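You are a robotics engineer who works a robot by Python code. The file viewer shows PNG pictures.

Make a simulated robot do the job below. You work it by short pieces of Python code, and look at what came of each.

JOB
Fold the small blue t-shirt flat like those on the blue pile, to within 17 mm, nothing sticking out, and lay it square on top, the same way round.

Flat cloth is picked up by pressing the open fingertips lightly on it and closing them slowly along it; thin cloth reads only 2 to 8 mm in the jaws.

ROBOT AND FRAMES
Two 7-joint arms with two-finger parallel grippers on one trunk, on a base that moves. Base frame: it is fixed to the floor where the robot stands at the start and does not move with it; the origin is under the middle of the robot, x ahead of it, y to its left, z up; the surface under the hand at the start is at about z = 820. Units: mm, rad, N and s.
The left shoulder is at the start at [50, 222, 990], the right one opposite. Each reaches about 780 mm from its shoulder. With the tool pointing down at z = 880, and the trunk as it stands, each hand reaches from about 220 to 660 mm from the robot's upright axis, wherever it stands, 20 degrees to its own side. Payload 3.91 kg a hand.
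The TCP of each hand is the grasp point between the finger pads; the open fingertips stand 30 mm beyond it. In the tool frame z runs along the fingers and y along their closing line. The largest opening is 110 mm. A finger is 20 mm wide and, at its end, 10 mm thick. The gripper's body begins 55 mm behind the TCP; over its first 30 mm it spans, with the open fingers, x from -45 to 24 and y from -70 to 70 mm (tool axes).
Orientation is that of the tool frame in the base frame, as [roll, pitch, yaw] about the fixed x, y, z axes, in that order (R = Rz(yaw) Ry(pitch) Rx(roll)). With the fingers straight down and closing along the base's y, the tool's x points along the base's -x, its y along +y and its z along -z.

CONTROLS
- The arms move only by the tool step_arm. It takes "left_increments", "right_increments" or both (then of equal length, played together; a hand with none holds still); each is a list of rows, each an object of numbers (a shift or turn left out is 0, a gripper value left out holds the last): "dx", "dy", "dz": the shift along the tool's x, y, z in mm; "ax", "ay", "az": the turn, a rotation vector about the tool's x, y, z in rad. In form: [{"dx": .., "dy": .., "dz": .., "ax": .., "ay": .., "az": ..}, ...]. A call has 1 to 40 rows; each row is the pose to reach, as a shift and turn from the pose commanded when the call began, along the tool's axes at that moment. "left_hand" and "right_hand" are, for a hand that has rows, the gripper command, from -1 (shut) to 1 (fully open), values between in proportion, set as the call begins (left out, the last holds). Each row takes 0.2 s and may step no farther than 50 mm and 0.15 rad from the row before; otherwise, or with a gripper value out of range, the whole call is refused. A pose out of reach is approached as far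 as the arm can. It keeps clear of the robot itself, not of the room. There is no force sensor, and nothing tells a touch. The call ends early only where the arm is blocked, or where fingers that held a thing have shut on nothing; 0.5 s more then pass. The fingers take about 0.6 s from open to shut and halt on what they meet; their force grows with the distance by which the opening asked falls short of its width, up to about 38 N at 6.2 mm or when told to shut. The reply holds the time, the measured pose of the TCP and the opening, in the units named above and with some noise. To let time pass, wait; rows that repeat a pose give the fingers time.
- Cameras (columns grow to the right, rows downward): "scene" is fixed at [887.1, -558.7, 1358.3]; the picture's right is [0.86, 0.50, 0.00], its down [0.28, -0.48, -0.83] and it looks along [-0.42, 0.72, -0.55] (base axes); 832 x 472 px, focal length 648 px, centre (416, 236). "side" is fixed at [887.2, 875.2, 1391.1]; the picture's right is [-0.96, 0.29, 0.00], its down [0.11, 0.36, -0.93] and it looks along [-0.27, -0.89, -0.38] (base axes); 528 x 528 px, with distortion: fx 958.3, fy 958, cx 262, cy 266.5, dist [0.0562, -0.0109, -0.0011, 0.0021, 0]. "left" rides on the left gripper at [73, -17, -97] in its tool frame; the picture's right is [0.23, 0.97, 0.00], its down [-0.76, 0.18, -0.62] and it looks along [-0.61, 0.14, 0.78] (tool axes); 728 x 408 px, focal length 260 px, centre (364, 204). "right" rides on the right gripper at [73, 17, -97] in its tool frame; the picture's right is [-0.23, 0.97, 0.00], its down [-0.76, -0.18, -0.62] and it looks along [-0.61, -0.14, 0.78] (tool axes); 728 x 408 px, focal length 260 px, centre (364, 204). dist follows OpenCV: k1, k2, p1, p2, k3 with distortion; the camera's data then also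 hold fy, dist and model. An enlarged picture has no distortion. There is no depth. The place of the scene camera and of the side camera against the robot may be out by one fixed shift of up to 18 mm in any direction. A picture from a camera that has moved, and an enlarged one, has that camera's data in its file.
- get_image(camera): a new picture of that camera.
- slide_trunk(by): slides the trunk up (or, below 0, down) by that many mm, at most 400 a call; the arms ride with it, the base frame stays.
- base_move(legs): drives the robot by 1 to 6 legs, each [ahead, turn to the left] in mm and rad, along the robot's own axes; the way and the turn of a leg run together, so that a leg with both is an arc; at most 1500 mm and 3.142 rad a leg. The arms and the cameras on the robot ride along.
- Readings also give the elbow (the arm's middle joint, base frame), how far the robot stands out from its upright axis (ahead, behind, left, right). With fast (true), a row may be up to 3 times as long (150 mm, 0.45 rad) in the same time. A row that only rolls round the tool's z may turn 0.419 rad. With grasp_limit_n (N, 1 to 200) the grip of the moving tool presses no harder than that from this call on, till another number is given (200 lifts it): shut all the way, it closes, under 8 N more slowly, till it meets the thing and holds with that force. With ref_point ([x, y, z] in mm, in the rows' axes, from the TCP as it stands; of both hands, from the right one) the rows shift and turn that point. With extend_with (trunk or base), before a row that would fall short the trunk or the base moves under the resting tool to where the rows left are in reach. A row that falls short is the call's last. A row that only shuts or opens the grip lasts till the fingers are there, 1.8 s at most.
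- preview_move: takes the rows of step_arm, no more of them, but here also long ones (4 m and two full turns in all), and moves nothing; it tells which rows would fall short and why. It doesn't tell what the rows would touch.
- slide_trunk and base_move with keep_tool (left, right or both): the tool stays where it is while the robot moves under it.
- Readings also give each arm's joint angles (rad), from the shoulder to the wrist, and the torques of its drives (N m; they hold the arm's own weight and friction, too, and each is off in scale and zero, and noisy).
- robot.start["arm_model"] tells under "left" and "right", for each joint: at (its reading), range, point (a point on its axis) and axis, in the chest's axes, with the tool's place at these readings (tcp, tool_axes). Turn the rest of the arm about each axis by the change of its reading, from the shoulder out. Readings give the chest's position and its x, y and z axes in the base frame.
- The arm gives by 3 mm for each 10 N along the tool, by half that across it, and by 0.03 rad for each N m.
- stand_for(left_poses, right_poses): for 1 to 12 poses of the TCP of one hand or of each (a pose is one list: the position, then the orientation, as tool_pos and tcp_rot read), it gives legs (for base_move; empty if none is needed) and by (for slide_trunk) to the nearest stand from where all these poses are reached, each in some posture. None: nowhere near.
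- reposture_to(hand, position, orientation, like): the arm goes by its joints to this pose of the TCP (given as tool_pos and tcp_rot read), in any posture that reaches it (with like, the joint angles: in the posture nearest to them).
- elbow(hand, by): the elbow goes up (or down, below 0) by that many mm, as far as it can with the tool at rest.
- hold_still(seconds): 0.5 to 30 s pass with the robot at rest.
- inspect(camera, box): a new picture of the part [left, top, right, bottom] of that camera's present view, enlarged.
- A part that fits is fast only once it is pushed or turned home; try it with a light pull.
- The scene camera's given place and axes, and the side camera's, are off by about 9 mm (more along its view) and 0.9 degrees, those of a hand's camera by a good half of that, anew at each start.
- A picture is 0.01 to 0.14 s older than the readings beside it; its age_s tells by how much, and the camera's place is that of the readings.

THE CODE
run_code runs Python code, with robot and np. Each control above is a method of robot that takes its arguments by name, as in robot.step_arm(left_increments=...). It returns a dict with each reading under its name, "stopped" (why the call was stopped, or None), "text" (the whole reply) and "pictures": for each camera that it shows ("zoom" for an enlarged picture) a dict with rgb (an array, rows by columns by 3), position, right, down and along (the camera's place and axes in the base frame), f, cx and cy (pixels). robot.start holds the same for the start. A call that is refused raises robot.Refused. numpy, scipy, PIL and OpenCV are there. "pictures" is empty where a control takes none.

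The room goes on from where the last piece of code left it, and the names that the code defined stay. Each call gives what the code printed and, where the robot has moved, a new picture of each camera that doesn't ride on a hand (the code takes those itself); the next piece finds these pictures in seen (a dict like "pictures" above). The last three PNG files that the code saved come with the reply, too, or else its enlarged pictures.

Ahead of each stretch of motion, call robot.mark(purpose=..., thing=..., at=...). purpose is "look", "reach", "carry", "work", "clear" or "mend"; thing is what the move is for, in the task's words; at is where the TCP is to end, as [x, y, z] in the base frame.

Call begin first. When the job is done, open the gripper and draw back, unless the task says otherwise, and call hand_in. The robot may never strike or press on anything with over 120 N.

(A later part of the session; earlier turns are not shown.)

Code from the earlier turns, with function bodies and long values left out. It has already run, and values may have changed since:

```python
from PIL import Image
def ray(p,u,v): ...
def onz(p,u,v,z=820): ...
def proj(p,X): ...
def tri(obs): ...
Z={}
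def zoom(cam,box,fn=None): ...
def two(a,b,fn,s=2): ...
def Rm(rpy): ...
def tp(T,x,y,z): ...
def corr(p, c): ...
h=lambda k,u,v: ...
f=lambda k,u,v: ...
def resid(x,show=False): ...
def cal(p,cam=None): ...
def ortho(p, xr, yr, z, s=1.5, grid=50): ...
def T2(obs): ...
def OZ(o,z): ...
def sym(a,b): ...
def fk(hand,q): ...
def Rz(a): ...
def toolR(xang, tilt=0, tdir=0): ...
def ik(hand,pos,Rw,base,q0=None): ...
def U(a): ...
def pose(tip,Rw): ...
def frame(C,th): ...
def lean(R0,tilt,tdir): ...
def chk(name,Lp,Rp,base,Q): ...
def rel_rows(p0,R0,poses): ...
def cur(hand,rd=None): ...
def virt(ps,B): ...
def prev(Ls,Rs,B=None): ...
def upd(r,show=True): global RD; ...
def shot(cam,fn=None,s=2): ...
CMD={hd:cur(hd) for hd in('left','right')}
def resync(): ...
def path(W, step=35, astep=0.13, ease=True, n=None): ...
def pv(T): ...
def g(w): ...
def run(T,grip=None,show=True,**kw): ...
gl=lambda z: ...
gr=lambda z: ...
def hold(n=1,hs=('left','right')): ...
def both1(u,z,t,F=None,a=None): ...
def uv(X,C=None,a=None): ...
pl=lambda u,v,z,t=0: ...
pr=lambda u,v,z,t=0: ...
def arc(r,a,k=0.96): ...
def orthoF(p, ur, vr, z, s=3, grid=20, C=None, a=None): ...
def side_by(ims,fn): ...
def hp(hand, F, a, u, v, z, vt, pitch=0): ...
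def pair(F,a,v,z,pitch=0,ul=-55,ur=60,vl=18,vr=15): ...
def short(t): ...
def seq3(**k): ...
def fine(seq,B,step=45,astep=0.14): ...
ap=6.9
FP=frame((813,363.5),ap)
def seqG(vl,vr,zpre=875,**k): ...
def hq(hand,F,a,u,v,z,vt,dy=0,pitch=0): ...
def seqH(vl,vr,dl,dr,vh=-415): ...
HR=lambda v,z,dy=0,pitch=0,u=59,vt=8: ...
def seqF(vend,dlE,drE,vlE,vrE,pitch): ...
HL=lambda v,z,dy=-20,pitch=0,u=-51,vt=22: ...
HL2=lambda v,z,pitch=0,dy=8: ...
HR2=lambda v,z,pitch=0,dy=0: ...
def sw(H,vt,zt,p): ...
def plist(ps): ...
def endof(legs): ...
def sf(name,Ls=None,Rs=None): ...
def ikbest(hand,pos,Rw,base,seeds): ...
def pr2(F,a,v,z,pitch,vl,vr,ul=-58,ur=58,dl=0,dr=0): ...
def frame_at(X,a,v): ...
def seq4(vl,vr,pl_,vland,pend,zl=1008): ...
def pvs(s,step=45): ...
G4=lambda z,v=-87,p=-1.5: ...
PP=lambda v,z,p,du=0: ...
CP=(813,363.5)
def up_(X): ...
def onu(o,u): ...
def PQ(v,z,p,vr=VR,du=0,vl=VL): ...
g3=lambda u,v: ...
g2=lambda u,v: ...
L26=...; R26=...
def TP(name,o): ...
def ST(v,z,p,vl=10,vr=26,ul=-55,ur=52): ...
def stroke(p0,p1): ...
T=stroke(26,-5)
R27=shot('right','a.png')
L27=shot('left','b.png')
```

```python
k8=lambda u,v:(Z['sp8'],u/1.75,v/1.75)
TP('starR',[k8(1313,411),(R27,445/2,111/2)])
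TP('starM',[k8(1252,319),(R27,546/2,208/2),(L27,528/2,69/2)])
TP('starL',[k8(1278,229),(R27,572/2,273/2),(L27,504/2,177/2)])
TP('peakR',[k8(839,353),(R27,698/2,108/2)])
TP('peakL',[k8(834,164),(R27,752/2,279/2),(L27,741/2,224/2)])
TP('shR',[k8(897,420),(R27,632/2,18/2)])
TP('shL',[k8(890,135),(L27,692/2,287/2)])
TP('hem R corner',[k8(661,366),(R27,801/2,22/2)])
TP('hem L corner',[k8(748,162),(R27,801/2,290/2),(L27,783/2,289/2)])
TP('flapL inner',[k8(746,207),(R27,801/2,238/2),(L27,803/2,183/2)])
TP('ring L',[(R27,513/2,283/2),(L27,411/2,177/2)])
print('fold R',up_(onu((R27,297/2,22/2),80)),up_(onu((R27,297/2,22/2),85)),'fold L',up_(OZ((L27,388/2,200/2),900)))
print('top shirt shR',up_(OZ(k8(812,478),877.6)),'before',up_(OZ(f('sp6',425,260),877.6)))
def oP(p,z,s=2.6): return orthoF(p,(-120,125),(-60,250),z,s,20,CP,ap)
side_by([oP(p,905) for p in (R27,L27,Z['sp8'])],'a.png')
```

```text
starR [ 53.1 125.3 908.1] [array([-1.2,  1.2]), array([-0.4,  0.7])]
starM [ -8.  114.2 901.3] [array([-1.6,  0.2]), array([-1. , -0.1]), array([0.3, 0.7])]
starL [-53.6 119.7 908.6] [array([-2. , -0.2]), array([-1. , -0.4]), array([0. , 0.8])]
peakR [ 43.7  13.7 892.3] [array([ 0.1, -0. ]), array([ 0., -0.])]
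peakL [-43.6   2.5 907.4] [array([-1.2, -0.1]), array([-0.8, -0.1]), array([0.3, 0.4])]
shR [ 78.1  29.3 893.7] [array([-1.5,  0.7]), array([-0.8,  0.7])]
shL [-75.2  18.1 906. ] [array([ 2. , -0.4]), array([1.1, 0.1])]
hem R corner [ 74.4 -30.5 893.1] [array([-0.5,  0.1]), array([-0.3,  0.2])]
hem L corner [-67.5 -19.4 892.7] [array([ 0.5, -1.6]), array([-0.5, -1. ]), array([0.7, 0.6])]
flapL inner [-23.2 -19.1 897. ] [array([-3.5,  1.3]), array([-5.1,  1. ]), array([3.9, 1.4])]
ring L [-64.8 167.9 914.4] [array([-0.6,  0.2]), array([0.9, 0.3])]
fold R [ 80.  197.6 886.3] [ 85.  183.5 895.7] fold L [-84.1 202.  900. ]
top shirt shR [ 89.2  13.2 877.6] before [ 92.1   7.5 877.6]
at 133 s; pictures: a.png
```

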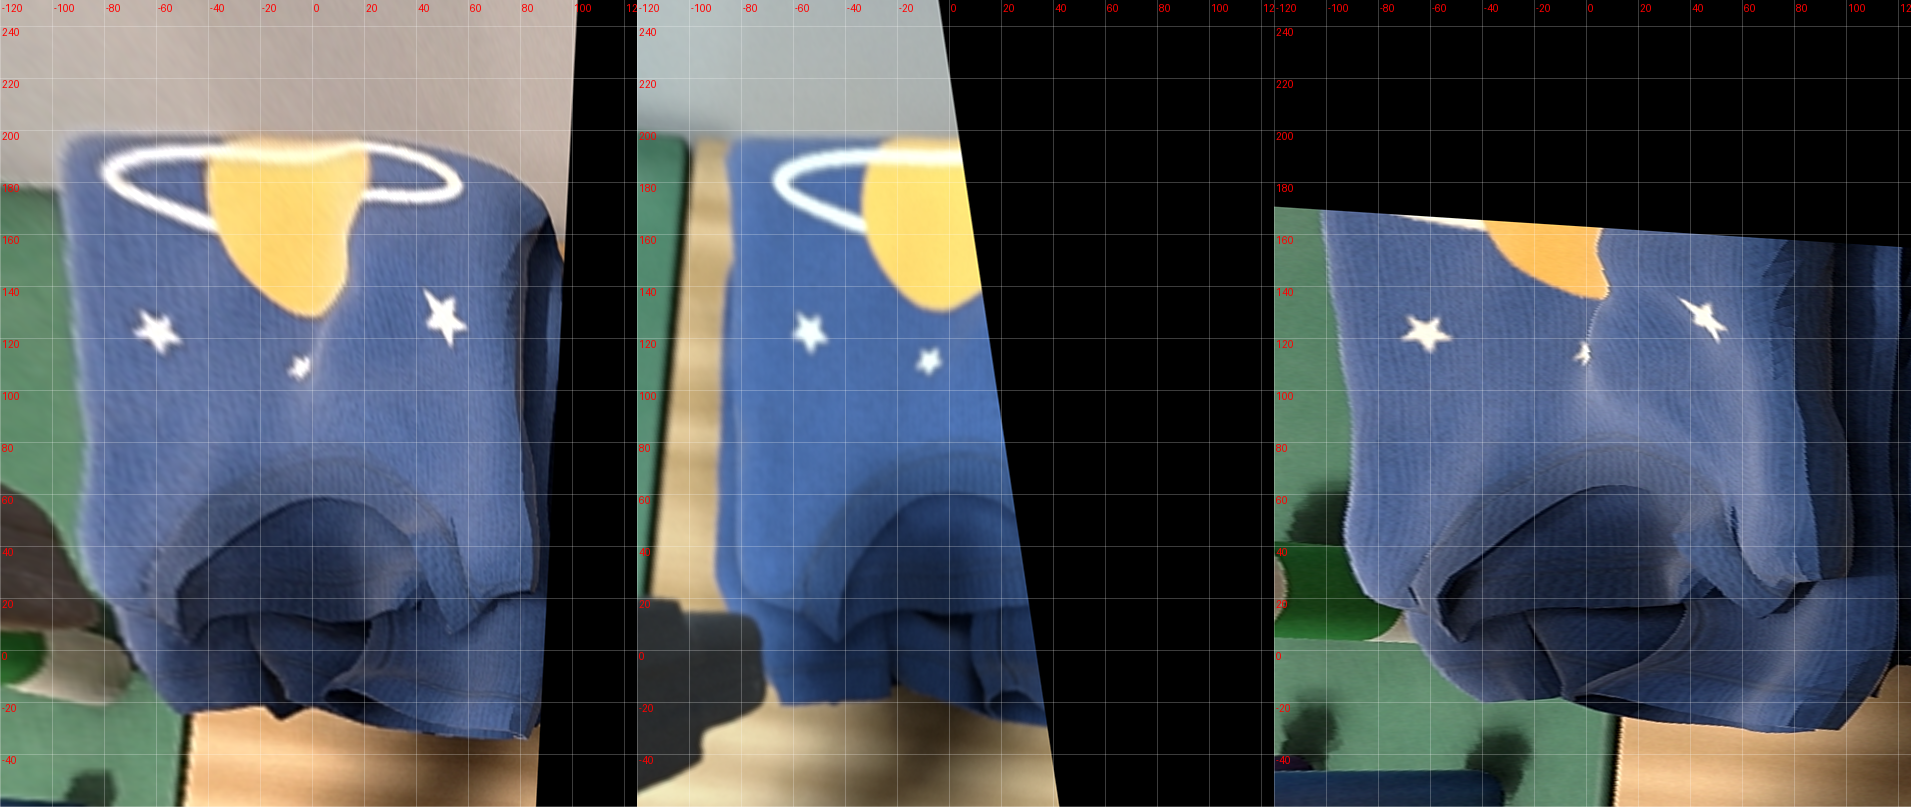

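```python
AL=lambda v,z,u=-58,p=0:hq('left',FP,ap,u,v,z,10,0,p)
AR=lambda v,z,u=57,p=0:hq('right',FP,ap,u,v,z,23,0,p)
T=path({'left':[AL(42,945,p=4),AL(50,915)],'right':[AR(50,945,p=4),AR(60,915)]},step=24,astep=0.1,ease=False)
T['left']+=[AL(50,905),AL(50,899),AL(50,896)]; T['right']+=[AR(60,906),AR(60,900),AR(60,897)]
print(len(T['left']),pv(T))
if 'every row' in pv(T):
    robot.mark(purpose='mend',thing='shoulders of the folded blue t-shirt',at=[float(x) for x in T['left'][-1][0]])
    r=run(T,grip={'left':36,'right':36})
    R28=zoom('right',[200,30,600,280],'a.png'); L28=zoom('left',[180,30,560,290],'b.png')
    Z['sp9']=zoom('scene',[675,150,832,310]); Image.fromarray(Z['sp9']['rgb']).resize((1456,826),Image.LANCZOS).save('c.png')
```

```text
9 every row is in reach
stopped None t 135.4 base [331.3, 83.4, 0.236] chest [335.3, 81.8, 1039.8]
  left [854.7, 431.9, 926.3] [-3.14, -0.174, -1.447] w 35.9 elb [564.0, 490.0, 1084.0] q [1.738, 0.482, -1.646, 0.88, -1.29, 1.614, -1.276]
  right [880.4, 302.1, 925.5] [-3.142, 0.403, -1.456] w 35.9 elb [702.0, 14.0, 1050.0] q [1.581, -0.173, -1.197, 0.536, -1.611, 1.473, 2.388]
  err left [-0.34 -0.36  0.76] [ 0.72 -1.49  3.64] tq [13.42, -0.2, 2.93, -0.88, 0.24, -0.01, 0.1]
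  err right [-0.42 -0.38  0.88] [ 1.52  0.56 -5.47] tq [14.7, 0.56, 3.36, 1.88, 0.14, -0.14, -0.02]
at 136 s; pictures: scene, side, a.png, b.png, c.png
```

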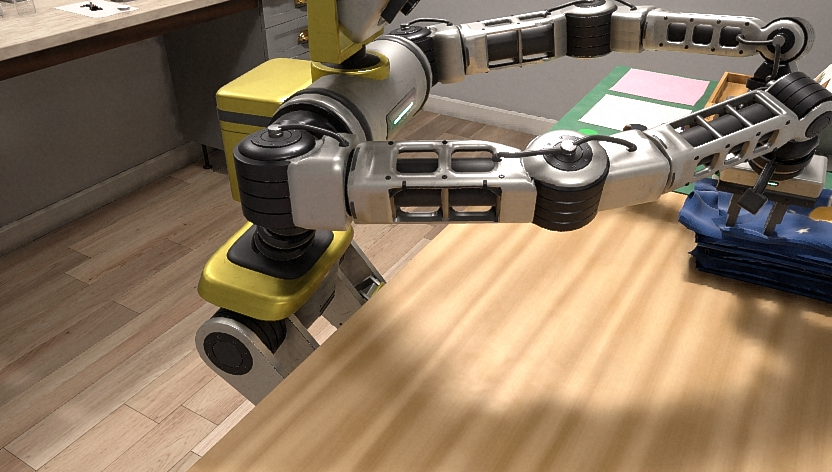

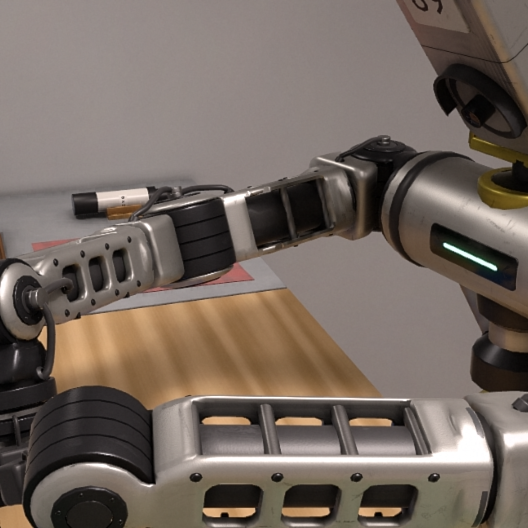

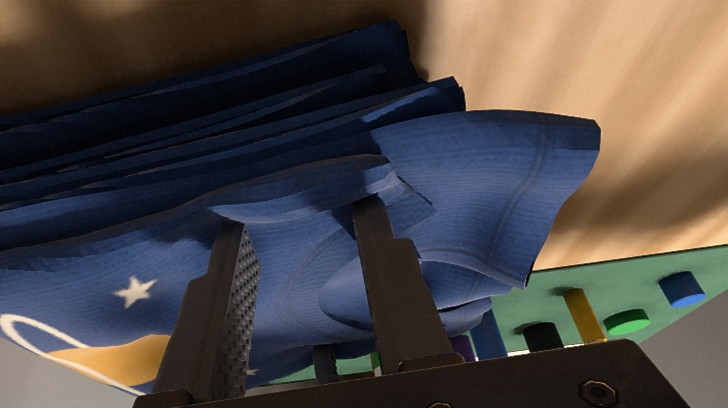

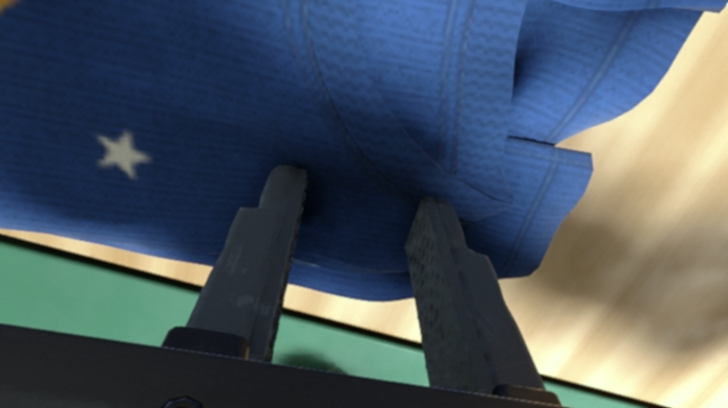

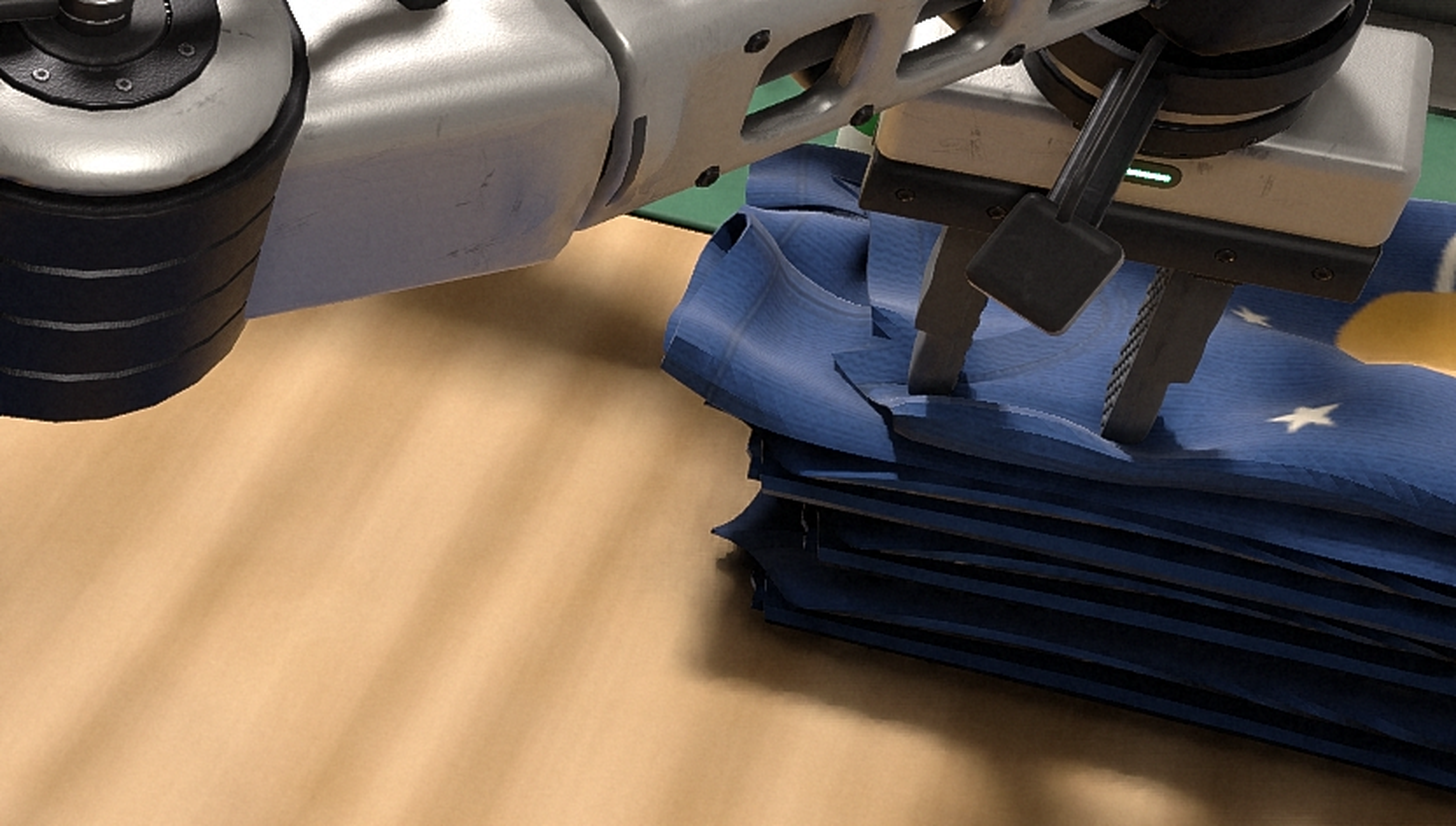

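```python
T={'left':[AL(50,898)]*7,'right':[AR(60,899)]*7}
r=run(T,grip={'left':0,'right':0},grasp_limit_n=7)
R29=zoom('right',[200,30,600,280],'a.png'); L29=zoom('left',[180,30,560,290],'b.png')
Z['sp9']=zoom('scene',[675,150,832,310]); Image.fromarray(Z['sp9']['rgb']).resize((1456,826),Image.LANCZOS).save('c.png')
```

```text
stopped None t 137.5 base [331.3, 83.4, 0.236] chest [335.4, 81.9, 1039.7]
  left [855.1, 432.1, 927.5] [-3.138, -0.175, -1.454] w 10.5 elb [565.0, 490.0, 1084.0] q [1.738, 0.48, -1.644, 0.876, -1.29, 1.618, -1.285]
  right [880.7, 302.0, 926.5] [-3.14, 0.403, -1.454] w 9.0 elb [702.0, 14.0, 1051.0] q [1.585, -0.171, -1.197, 0.536, -1.609, 1.473, 2.386]
  err left [ 0.06 -0.16 -0.04] [-0.05 -3.57 -3.01] tq [13.23, -0.44, 3.0, -0.73, 0.29, 0.01, 0.06]
  err right [-0.12 -0.48 -0.12] [ 1.74 -1.27 -4.25] tq [15.87, 0.91, 3.83, 1.96, 0.32, -0.1, -0.07]
at 139 s; pictures: scene, side, a.png, b.png, c.png
```

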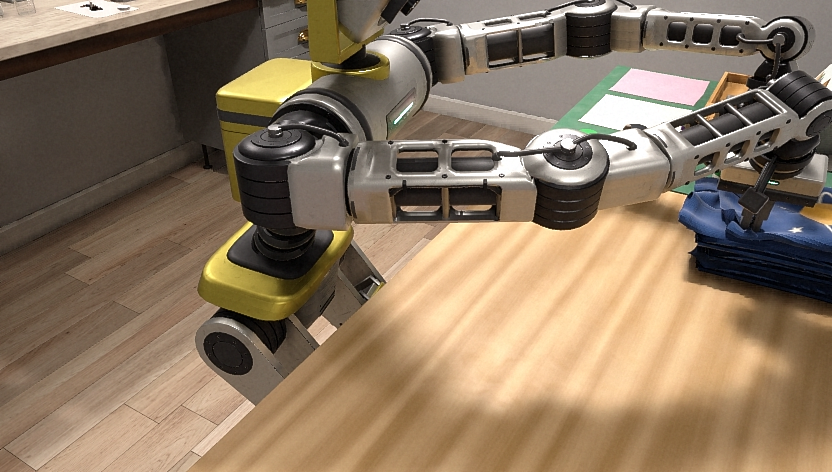

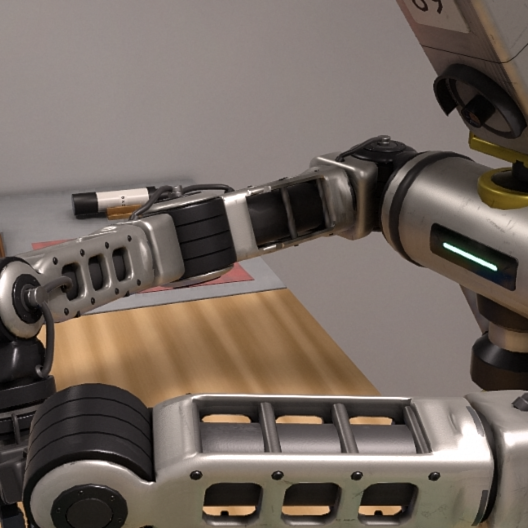

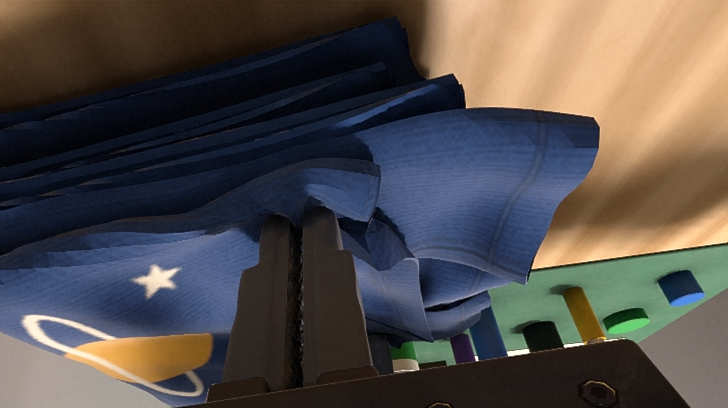

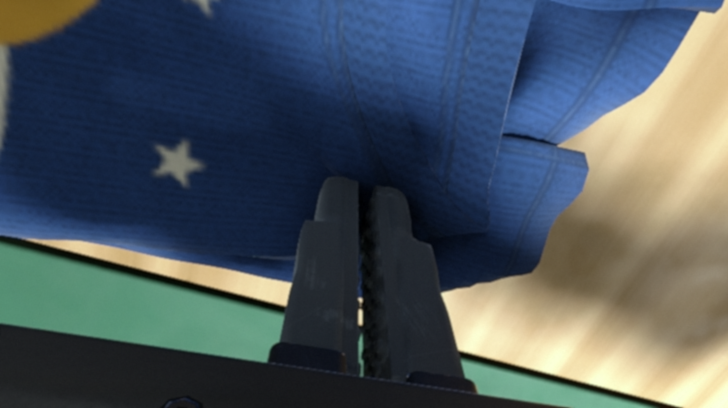

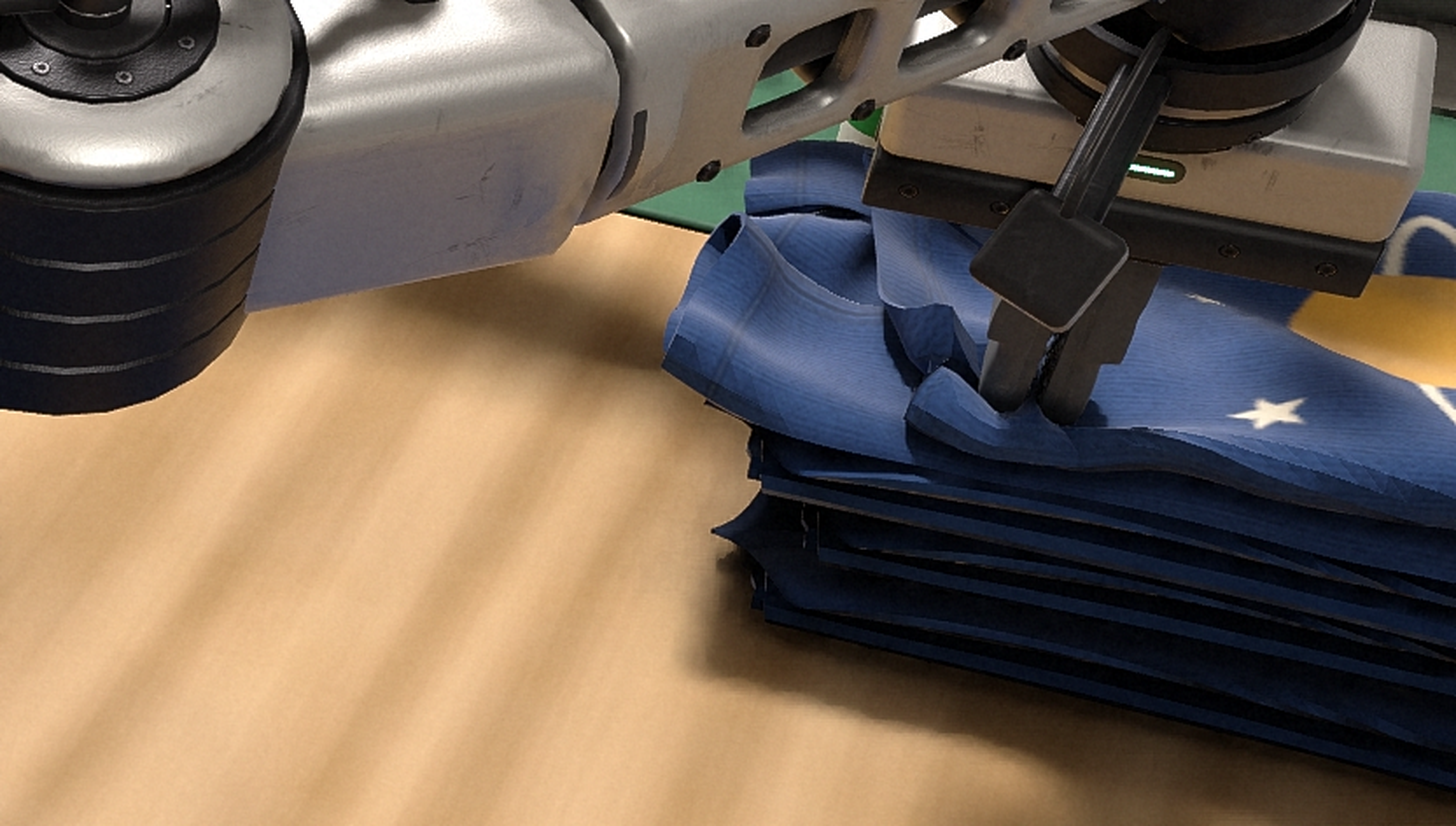

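```python
r=upd(robot.hold_still(seconds=0.5))
k9=lambda u,v:(Z['sp9'],u/1.75,v/1.75)
TP('starR',[k9(1268,413),(R29,156,280)])
print('starL',up_(OZ((L29,178,162),903)),'peakL',up_(OZ((L29,487,232),902)))
TP('shR',[k9(906,420),(R29,378,168)])
Z['t1']=zoom('right',[320,110,440,200],'a.png'); Z['t2']=zoom('left',[310,110,450,210],'b.png')
```

```text
stopped None t 143.1 base [331.3, 83.4, 0.236] chest [335.3, 81.8, 1039.7]
  left [855.0, 431.8, 927.8] [-3.136, -0.176, -1.454] w 4.3 elb [564.0, 490.0, 1084.0] q [1.738, 0.482, -1.644, 0.88, -1.29, 1.616, -1.285]
  right [880.8, 302.3, 926.9] [-3.14, 0.405, -1.454] w 2.3 elb [702.0, 15.0, 1051.0] q [1.585, -0.175, -1.197, 0.529, -1.609, 1.473, 2.382]
starR [ 55.1 115.4 905.6] [array([-1.3,  1.8]), array([-0.3,  2.6])]
starL [-52.2 106.  903. ] peakL [-54.5   8.5 902. ]
shR [ 78.8  31.2 895.6] [array([-1.3, -1.2]), array([-2.5, -0.9])]
at 145 s; pictures: scene, side, a.png, b.png
```

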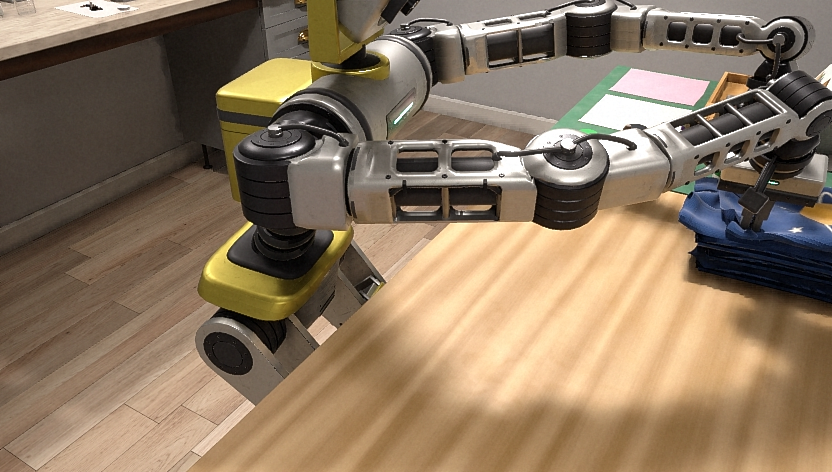

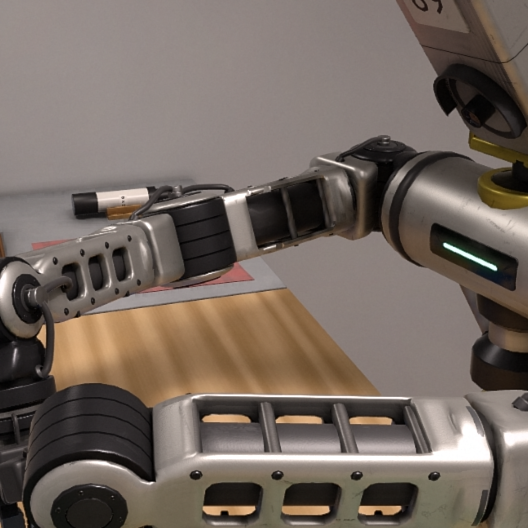

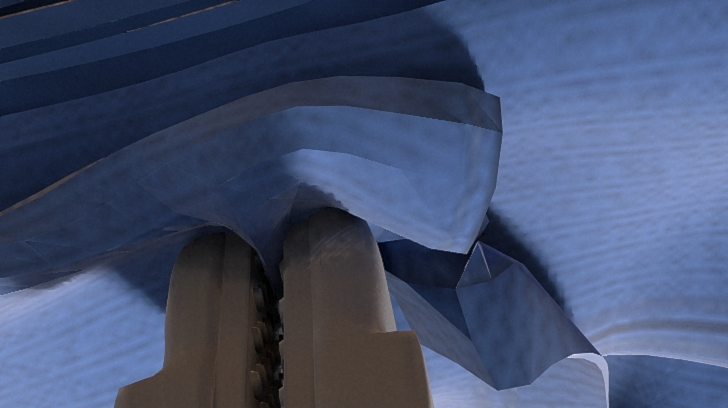

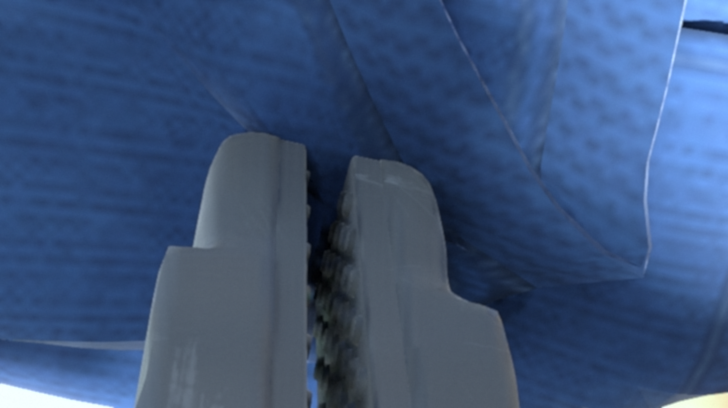

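```python
import inspect as _i
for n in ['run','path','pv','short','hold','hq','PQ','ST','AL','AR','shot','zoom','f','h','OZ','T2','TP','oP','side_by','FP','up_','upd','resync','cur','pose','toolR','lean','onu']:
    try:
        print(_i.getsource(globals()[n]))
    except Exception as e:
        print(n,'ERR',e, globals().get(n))
print(CMD)
zoom('scene',[675,150,832,310],'a.png')
shot('left','b.png',1.5)
shot('right','c.png',1.5)
```

```text
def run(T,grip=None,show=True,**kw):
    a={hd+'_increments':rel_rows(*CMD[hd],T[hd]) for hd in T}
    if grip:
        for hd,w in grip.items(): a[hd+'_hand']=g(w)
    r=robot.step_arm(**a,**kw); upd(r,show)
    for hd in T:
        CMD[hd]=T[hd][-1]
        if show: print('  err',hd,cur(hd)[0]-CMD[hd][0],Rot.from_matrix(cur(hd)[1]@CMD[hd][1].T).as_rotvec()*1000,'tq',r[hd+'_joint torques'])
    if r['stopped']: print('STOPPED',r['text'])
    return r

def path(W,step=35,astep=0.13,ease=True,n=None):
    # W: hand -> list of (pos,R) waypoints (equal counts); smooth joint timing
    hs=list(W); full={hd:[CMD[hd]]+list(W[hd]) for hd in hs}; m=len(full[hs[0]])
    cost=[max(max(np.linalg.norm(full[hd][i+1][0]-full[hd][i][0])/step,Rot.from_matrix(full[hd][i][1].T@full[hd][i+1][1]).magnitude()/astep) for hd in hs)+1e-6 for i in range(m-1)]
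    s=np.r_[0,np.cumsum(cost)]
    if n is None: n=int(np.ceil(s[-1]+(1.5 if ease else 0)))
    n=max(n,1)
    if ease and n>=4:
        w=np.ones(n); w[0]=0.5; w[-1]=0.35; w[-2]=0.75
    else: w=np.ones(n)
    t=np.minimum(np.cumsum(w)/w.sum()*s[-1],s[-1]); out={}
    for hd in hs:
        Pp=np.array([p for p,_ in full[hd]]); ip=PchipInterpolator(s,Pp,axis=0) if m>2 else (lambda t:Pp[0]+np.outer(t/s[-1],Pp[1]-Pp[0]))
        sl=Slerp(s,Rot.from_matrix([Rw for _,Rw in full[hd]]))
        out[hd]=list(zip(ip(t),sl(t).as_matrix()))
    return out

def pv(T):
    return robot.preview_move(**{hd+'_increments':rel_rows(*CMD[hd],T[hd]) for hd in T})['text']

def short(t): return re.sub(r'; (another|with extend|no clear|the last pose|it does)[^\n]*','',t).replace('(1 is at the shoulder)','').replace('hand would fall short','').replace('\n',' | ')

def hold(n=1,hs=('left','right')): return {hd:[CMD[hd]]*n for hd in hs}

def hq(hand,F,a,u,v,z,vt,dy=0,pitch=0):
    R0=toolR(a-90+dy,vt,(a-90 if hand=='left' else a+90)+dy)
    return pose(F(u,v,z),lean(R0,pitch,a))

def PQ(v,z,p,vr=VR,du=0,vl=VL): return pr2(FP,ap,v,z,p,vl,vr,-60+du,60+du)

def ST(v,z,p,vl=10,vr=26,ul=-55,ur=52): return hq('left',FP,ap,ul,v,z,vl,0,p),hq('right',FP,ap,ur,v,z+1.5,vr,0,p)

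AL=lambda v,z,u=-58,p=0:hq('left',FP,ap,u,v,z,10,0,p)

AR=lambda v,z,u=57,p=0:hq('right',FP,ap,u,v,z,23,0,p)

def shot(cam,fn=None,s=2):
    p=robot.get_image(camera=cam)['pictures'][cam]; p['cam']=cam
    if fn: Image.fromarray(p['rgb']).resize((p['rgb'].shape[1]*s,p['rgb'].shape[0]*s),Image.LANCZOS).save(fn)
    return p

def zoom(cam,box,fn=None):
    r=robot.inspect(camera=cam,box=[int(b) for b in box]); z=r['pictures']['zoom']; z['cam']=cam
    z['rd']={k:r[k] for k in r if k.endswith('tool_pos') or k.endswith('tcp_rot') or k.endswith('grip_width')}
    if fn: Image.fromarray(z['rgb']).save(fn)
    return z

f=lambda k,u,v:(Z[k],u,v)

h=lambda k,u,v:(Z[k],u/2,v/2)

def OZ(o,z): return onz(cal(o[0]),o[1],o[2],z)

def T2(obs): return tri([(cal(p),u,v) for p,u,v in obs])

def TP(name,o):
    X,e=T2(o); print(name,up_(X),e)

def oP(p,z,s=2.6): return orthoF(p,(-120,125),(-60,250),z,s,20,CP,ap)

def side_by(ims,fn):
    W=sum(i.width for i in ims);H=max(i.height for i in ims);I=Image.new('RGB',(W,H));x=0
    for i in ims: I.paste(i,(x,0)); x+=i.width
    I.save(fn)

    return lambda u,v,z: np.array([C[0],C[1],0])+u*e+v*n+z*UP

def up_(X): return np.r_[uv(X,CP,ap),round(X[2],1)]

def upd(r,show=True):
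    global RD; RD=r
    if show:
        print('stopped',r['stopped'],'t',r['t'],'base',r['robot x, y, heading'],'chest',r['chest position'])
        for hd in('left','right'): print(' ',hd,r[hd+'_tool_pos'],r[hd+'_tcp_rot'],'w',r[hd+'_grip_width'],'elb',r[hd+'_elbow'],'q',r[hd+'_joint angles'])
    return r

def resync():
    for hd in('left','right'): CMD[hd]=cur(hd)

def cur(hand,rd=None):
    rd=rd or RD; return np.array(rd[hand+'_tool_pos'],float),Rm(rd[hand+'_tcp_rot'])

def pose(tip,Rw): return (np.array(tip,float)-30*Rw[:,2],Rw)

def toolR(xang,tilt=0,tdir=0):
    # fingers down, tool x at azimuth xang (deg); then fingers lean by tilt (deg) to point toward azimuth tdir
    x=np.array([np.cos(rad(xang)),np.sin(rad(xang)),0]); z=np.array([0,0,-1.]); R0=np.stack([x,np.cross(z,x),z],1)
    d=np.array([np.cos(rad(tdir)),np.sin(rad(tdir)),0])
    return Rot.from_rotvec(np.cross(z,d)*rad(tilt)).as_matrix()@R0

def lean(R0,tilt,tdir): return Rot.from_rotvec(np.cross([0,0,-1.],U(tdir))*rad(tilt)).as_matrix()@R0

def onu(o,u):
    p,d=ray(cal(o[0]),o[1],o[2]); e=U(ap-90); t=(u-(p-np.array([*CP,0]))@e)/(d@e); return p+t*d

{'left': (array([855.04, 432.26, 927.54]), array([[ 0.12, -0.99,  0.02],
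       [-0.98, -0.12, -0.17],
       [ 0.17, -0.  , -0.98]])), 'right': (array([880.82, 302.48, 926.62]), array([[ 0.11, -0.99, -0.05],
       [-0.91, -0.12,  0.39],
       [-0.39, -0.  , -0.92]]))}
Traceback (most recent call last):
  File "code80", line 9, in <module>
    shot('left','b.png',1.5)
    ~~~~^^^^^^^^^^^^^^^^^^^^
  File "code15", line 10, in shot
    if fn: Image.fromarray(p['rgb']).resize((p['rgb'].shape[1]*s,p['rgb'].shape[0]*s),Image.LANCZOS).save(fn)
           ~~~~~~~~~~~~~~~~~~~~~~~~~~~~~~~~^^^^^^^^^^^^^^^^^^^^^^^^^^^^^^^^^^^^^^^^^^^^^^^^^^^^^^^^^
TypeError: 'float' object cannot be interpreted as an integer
at 145 s; pictures: a.png
```

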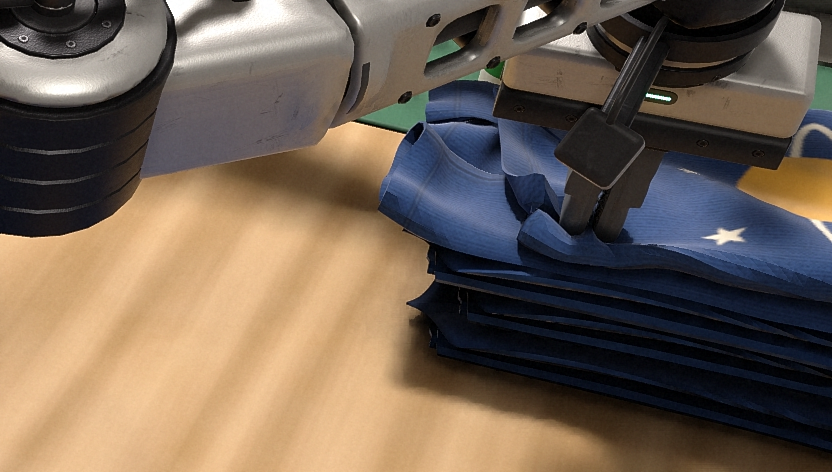

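```python
Z['l']=shot('left','b.png',2)
Z['r']=shot('right','c.png',2)
Z['sd']=shot('side','d.png',2)
```

```text
at 145 s; pictures: b.png, c.png, d.png
```

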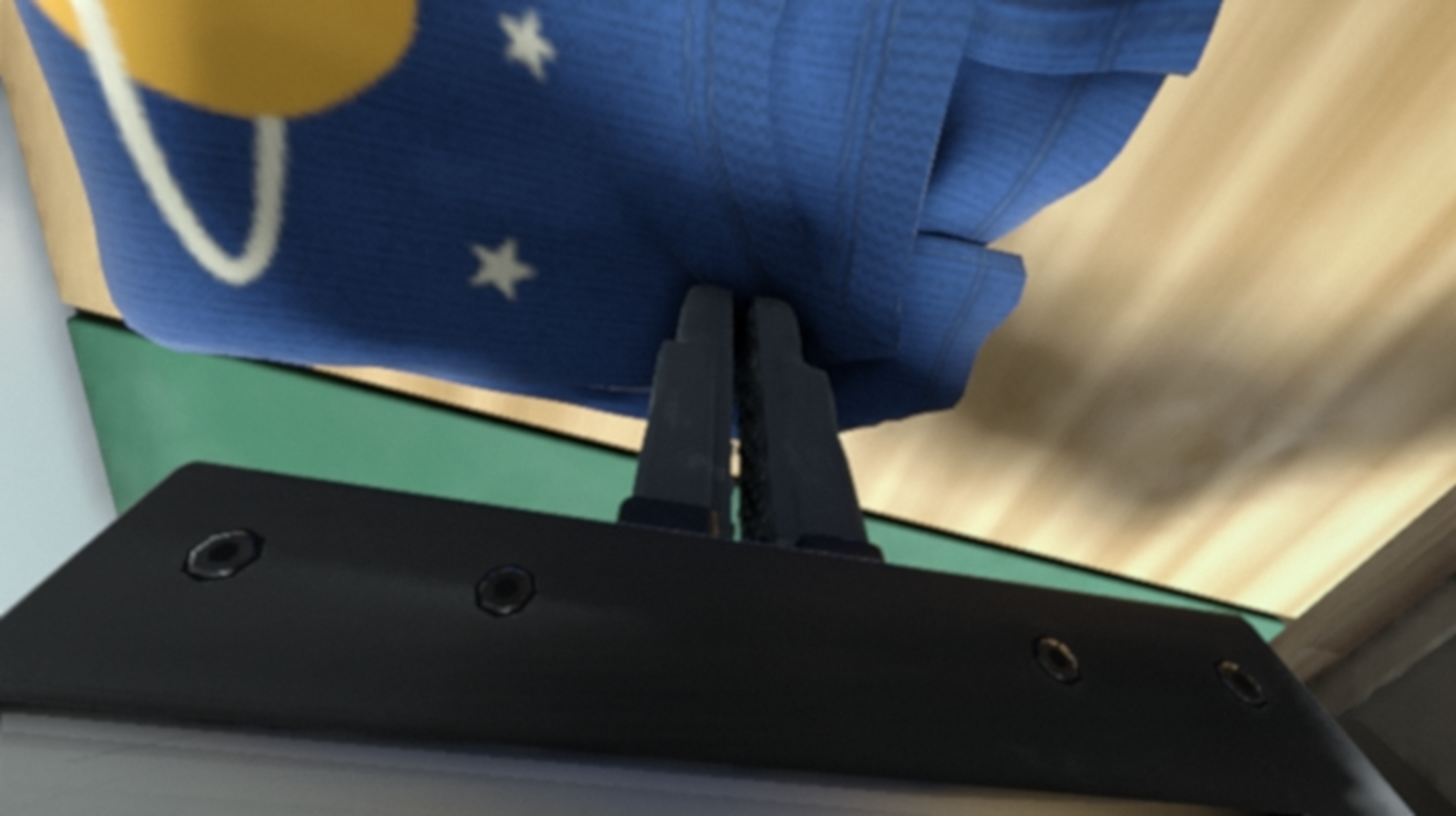

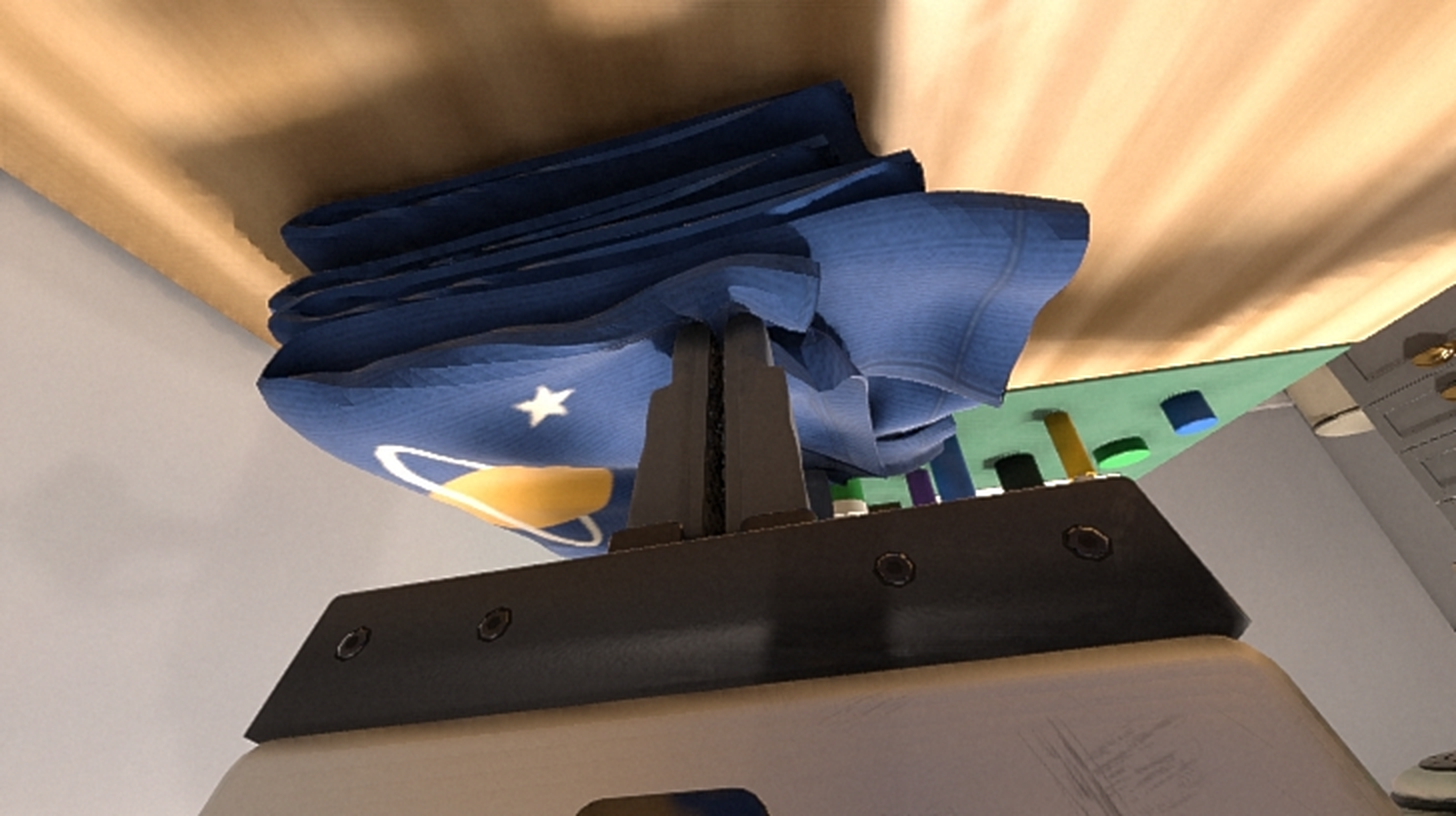

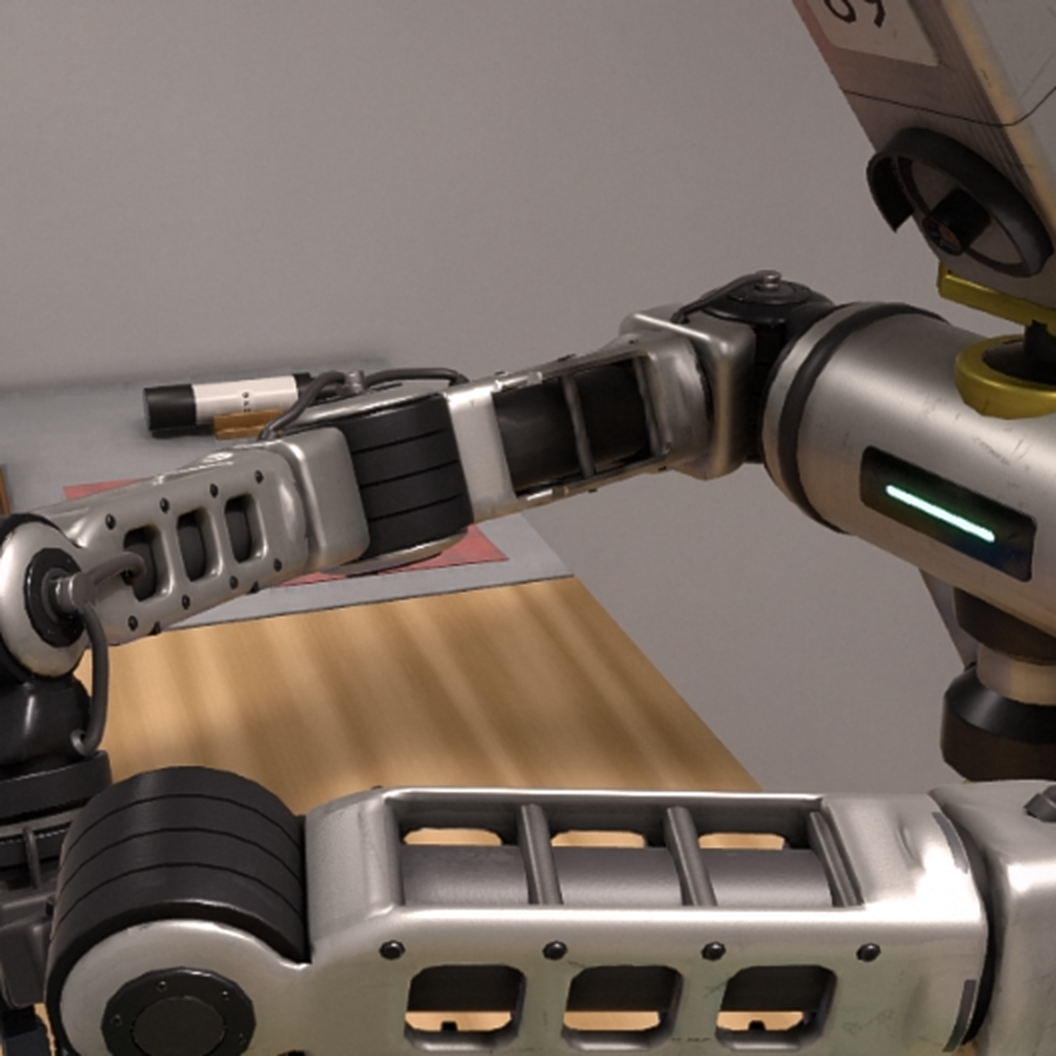

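```python
WL=[AL(48,910,-59),AL(38,917,-61),AL(29,912,-62)]
WR=[AR(57,911,58),AR(43,918,60),AR(31,913,61)]
T=path({'left':WL,'right':WR},step=7,astep=0.1)
print(len(T['left']),short(pv(T)))
robot.mark(purpose='work',thing='small blue t-shirt: draw the print half over the hem',at=[float(x) for x in WL[-1][0]])
T={hd:[CMD[hd]]+T[hd] for hd in T}
r=run(T,grip={'left':0,'right':0},grasp_limit_n=25)
Z['s']=zoom('scene',[675,150,832,310],'a.png')
Z['l']=shot('left','b.png',2)
Z['r']=shot('right','c.png',2)
```

```text
8 every row is in reach
stopped None t 147.0 base [331.3, 83.4, 0.236] chest [335.4, 81.9, 1039.7]
  left [834.0, 433.4, 941.6] [-3.136, -0.178, -1.454] w 3.5 elb [546.0, 510.0, 1090.0] q [1.77, 0.569, -1.634, 1.028, -1.285, 1.63, -1.216]
  right [852.2, 294.7, 940.5] [-3.142, 0.405, -1.454] w 2.3 elb [717.0, -19.0, 1044.0] q [1.56, -0.049, -1.201, 0.846, -1.609, 1.497, 2.574]
  err left [ 0.28 -0.31  0.06] [-2.79 -5.88 -2.65] tq [13.07, -0.69, 3.78, -1.38, 0.24, 0.05, 0.03]
  err right [-0.31 -0.33 -0.12] [ 3.5   0.8  -3.47] tq [14.76, 0.4, 5.14, 1.22, 0.23, -0.14, -0.02]
at 147 s; pictures: scene, side, a.png, b.png, c.png
```

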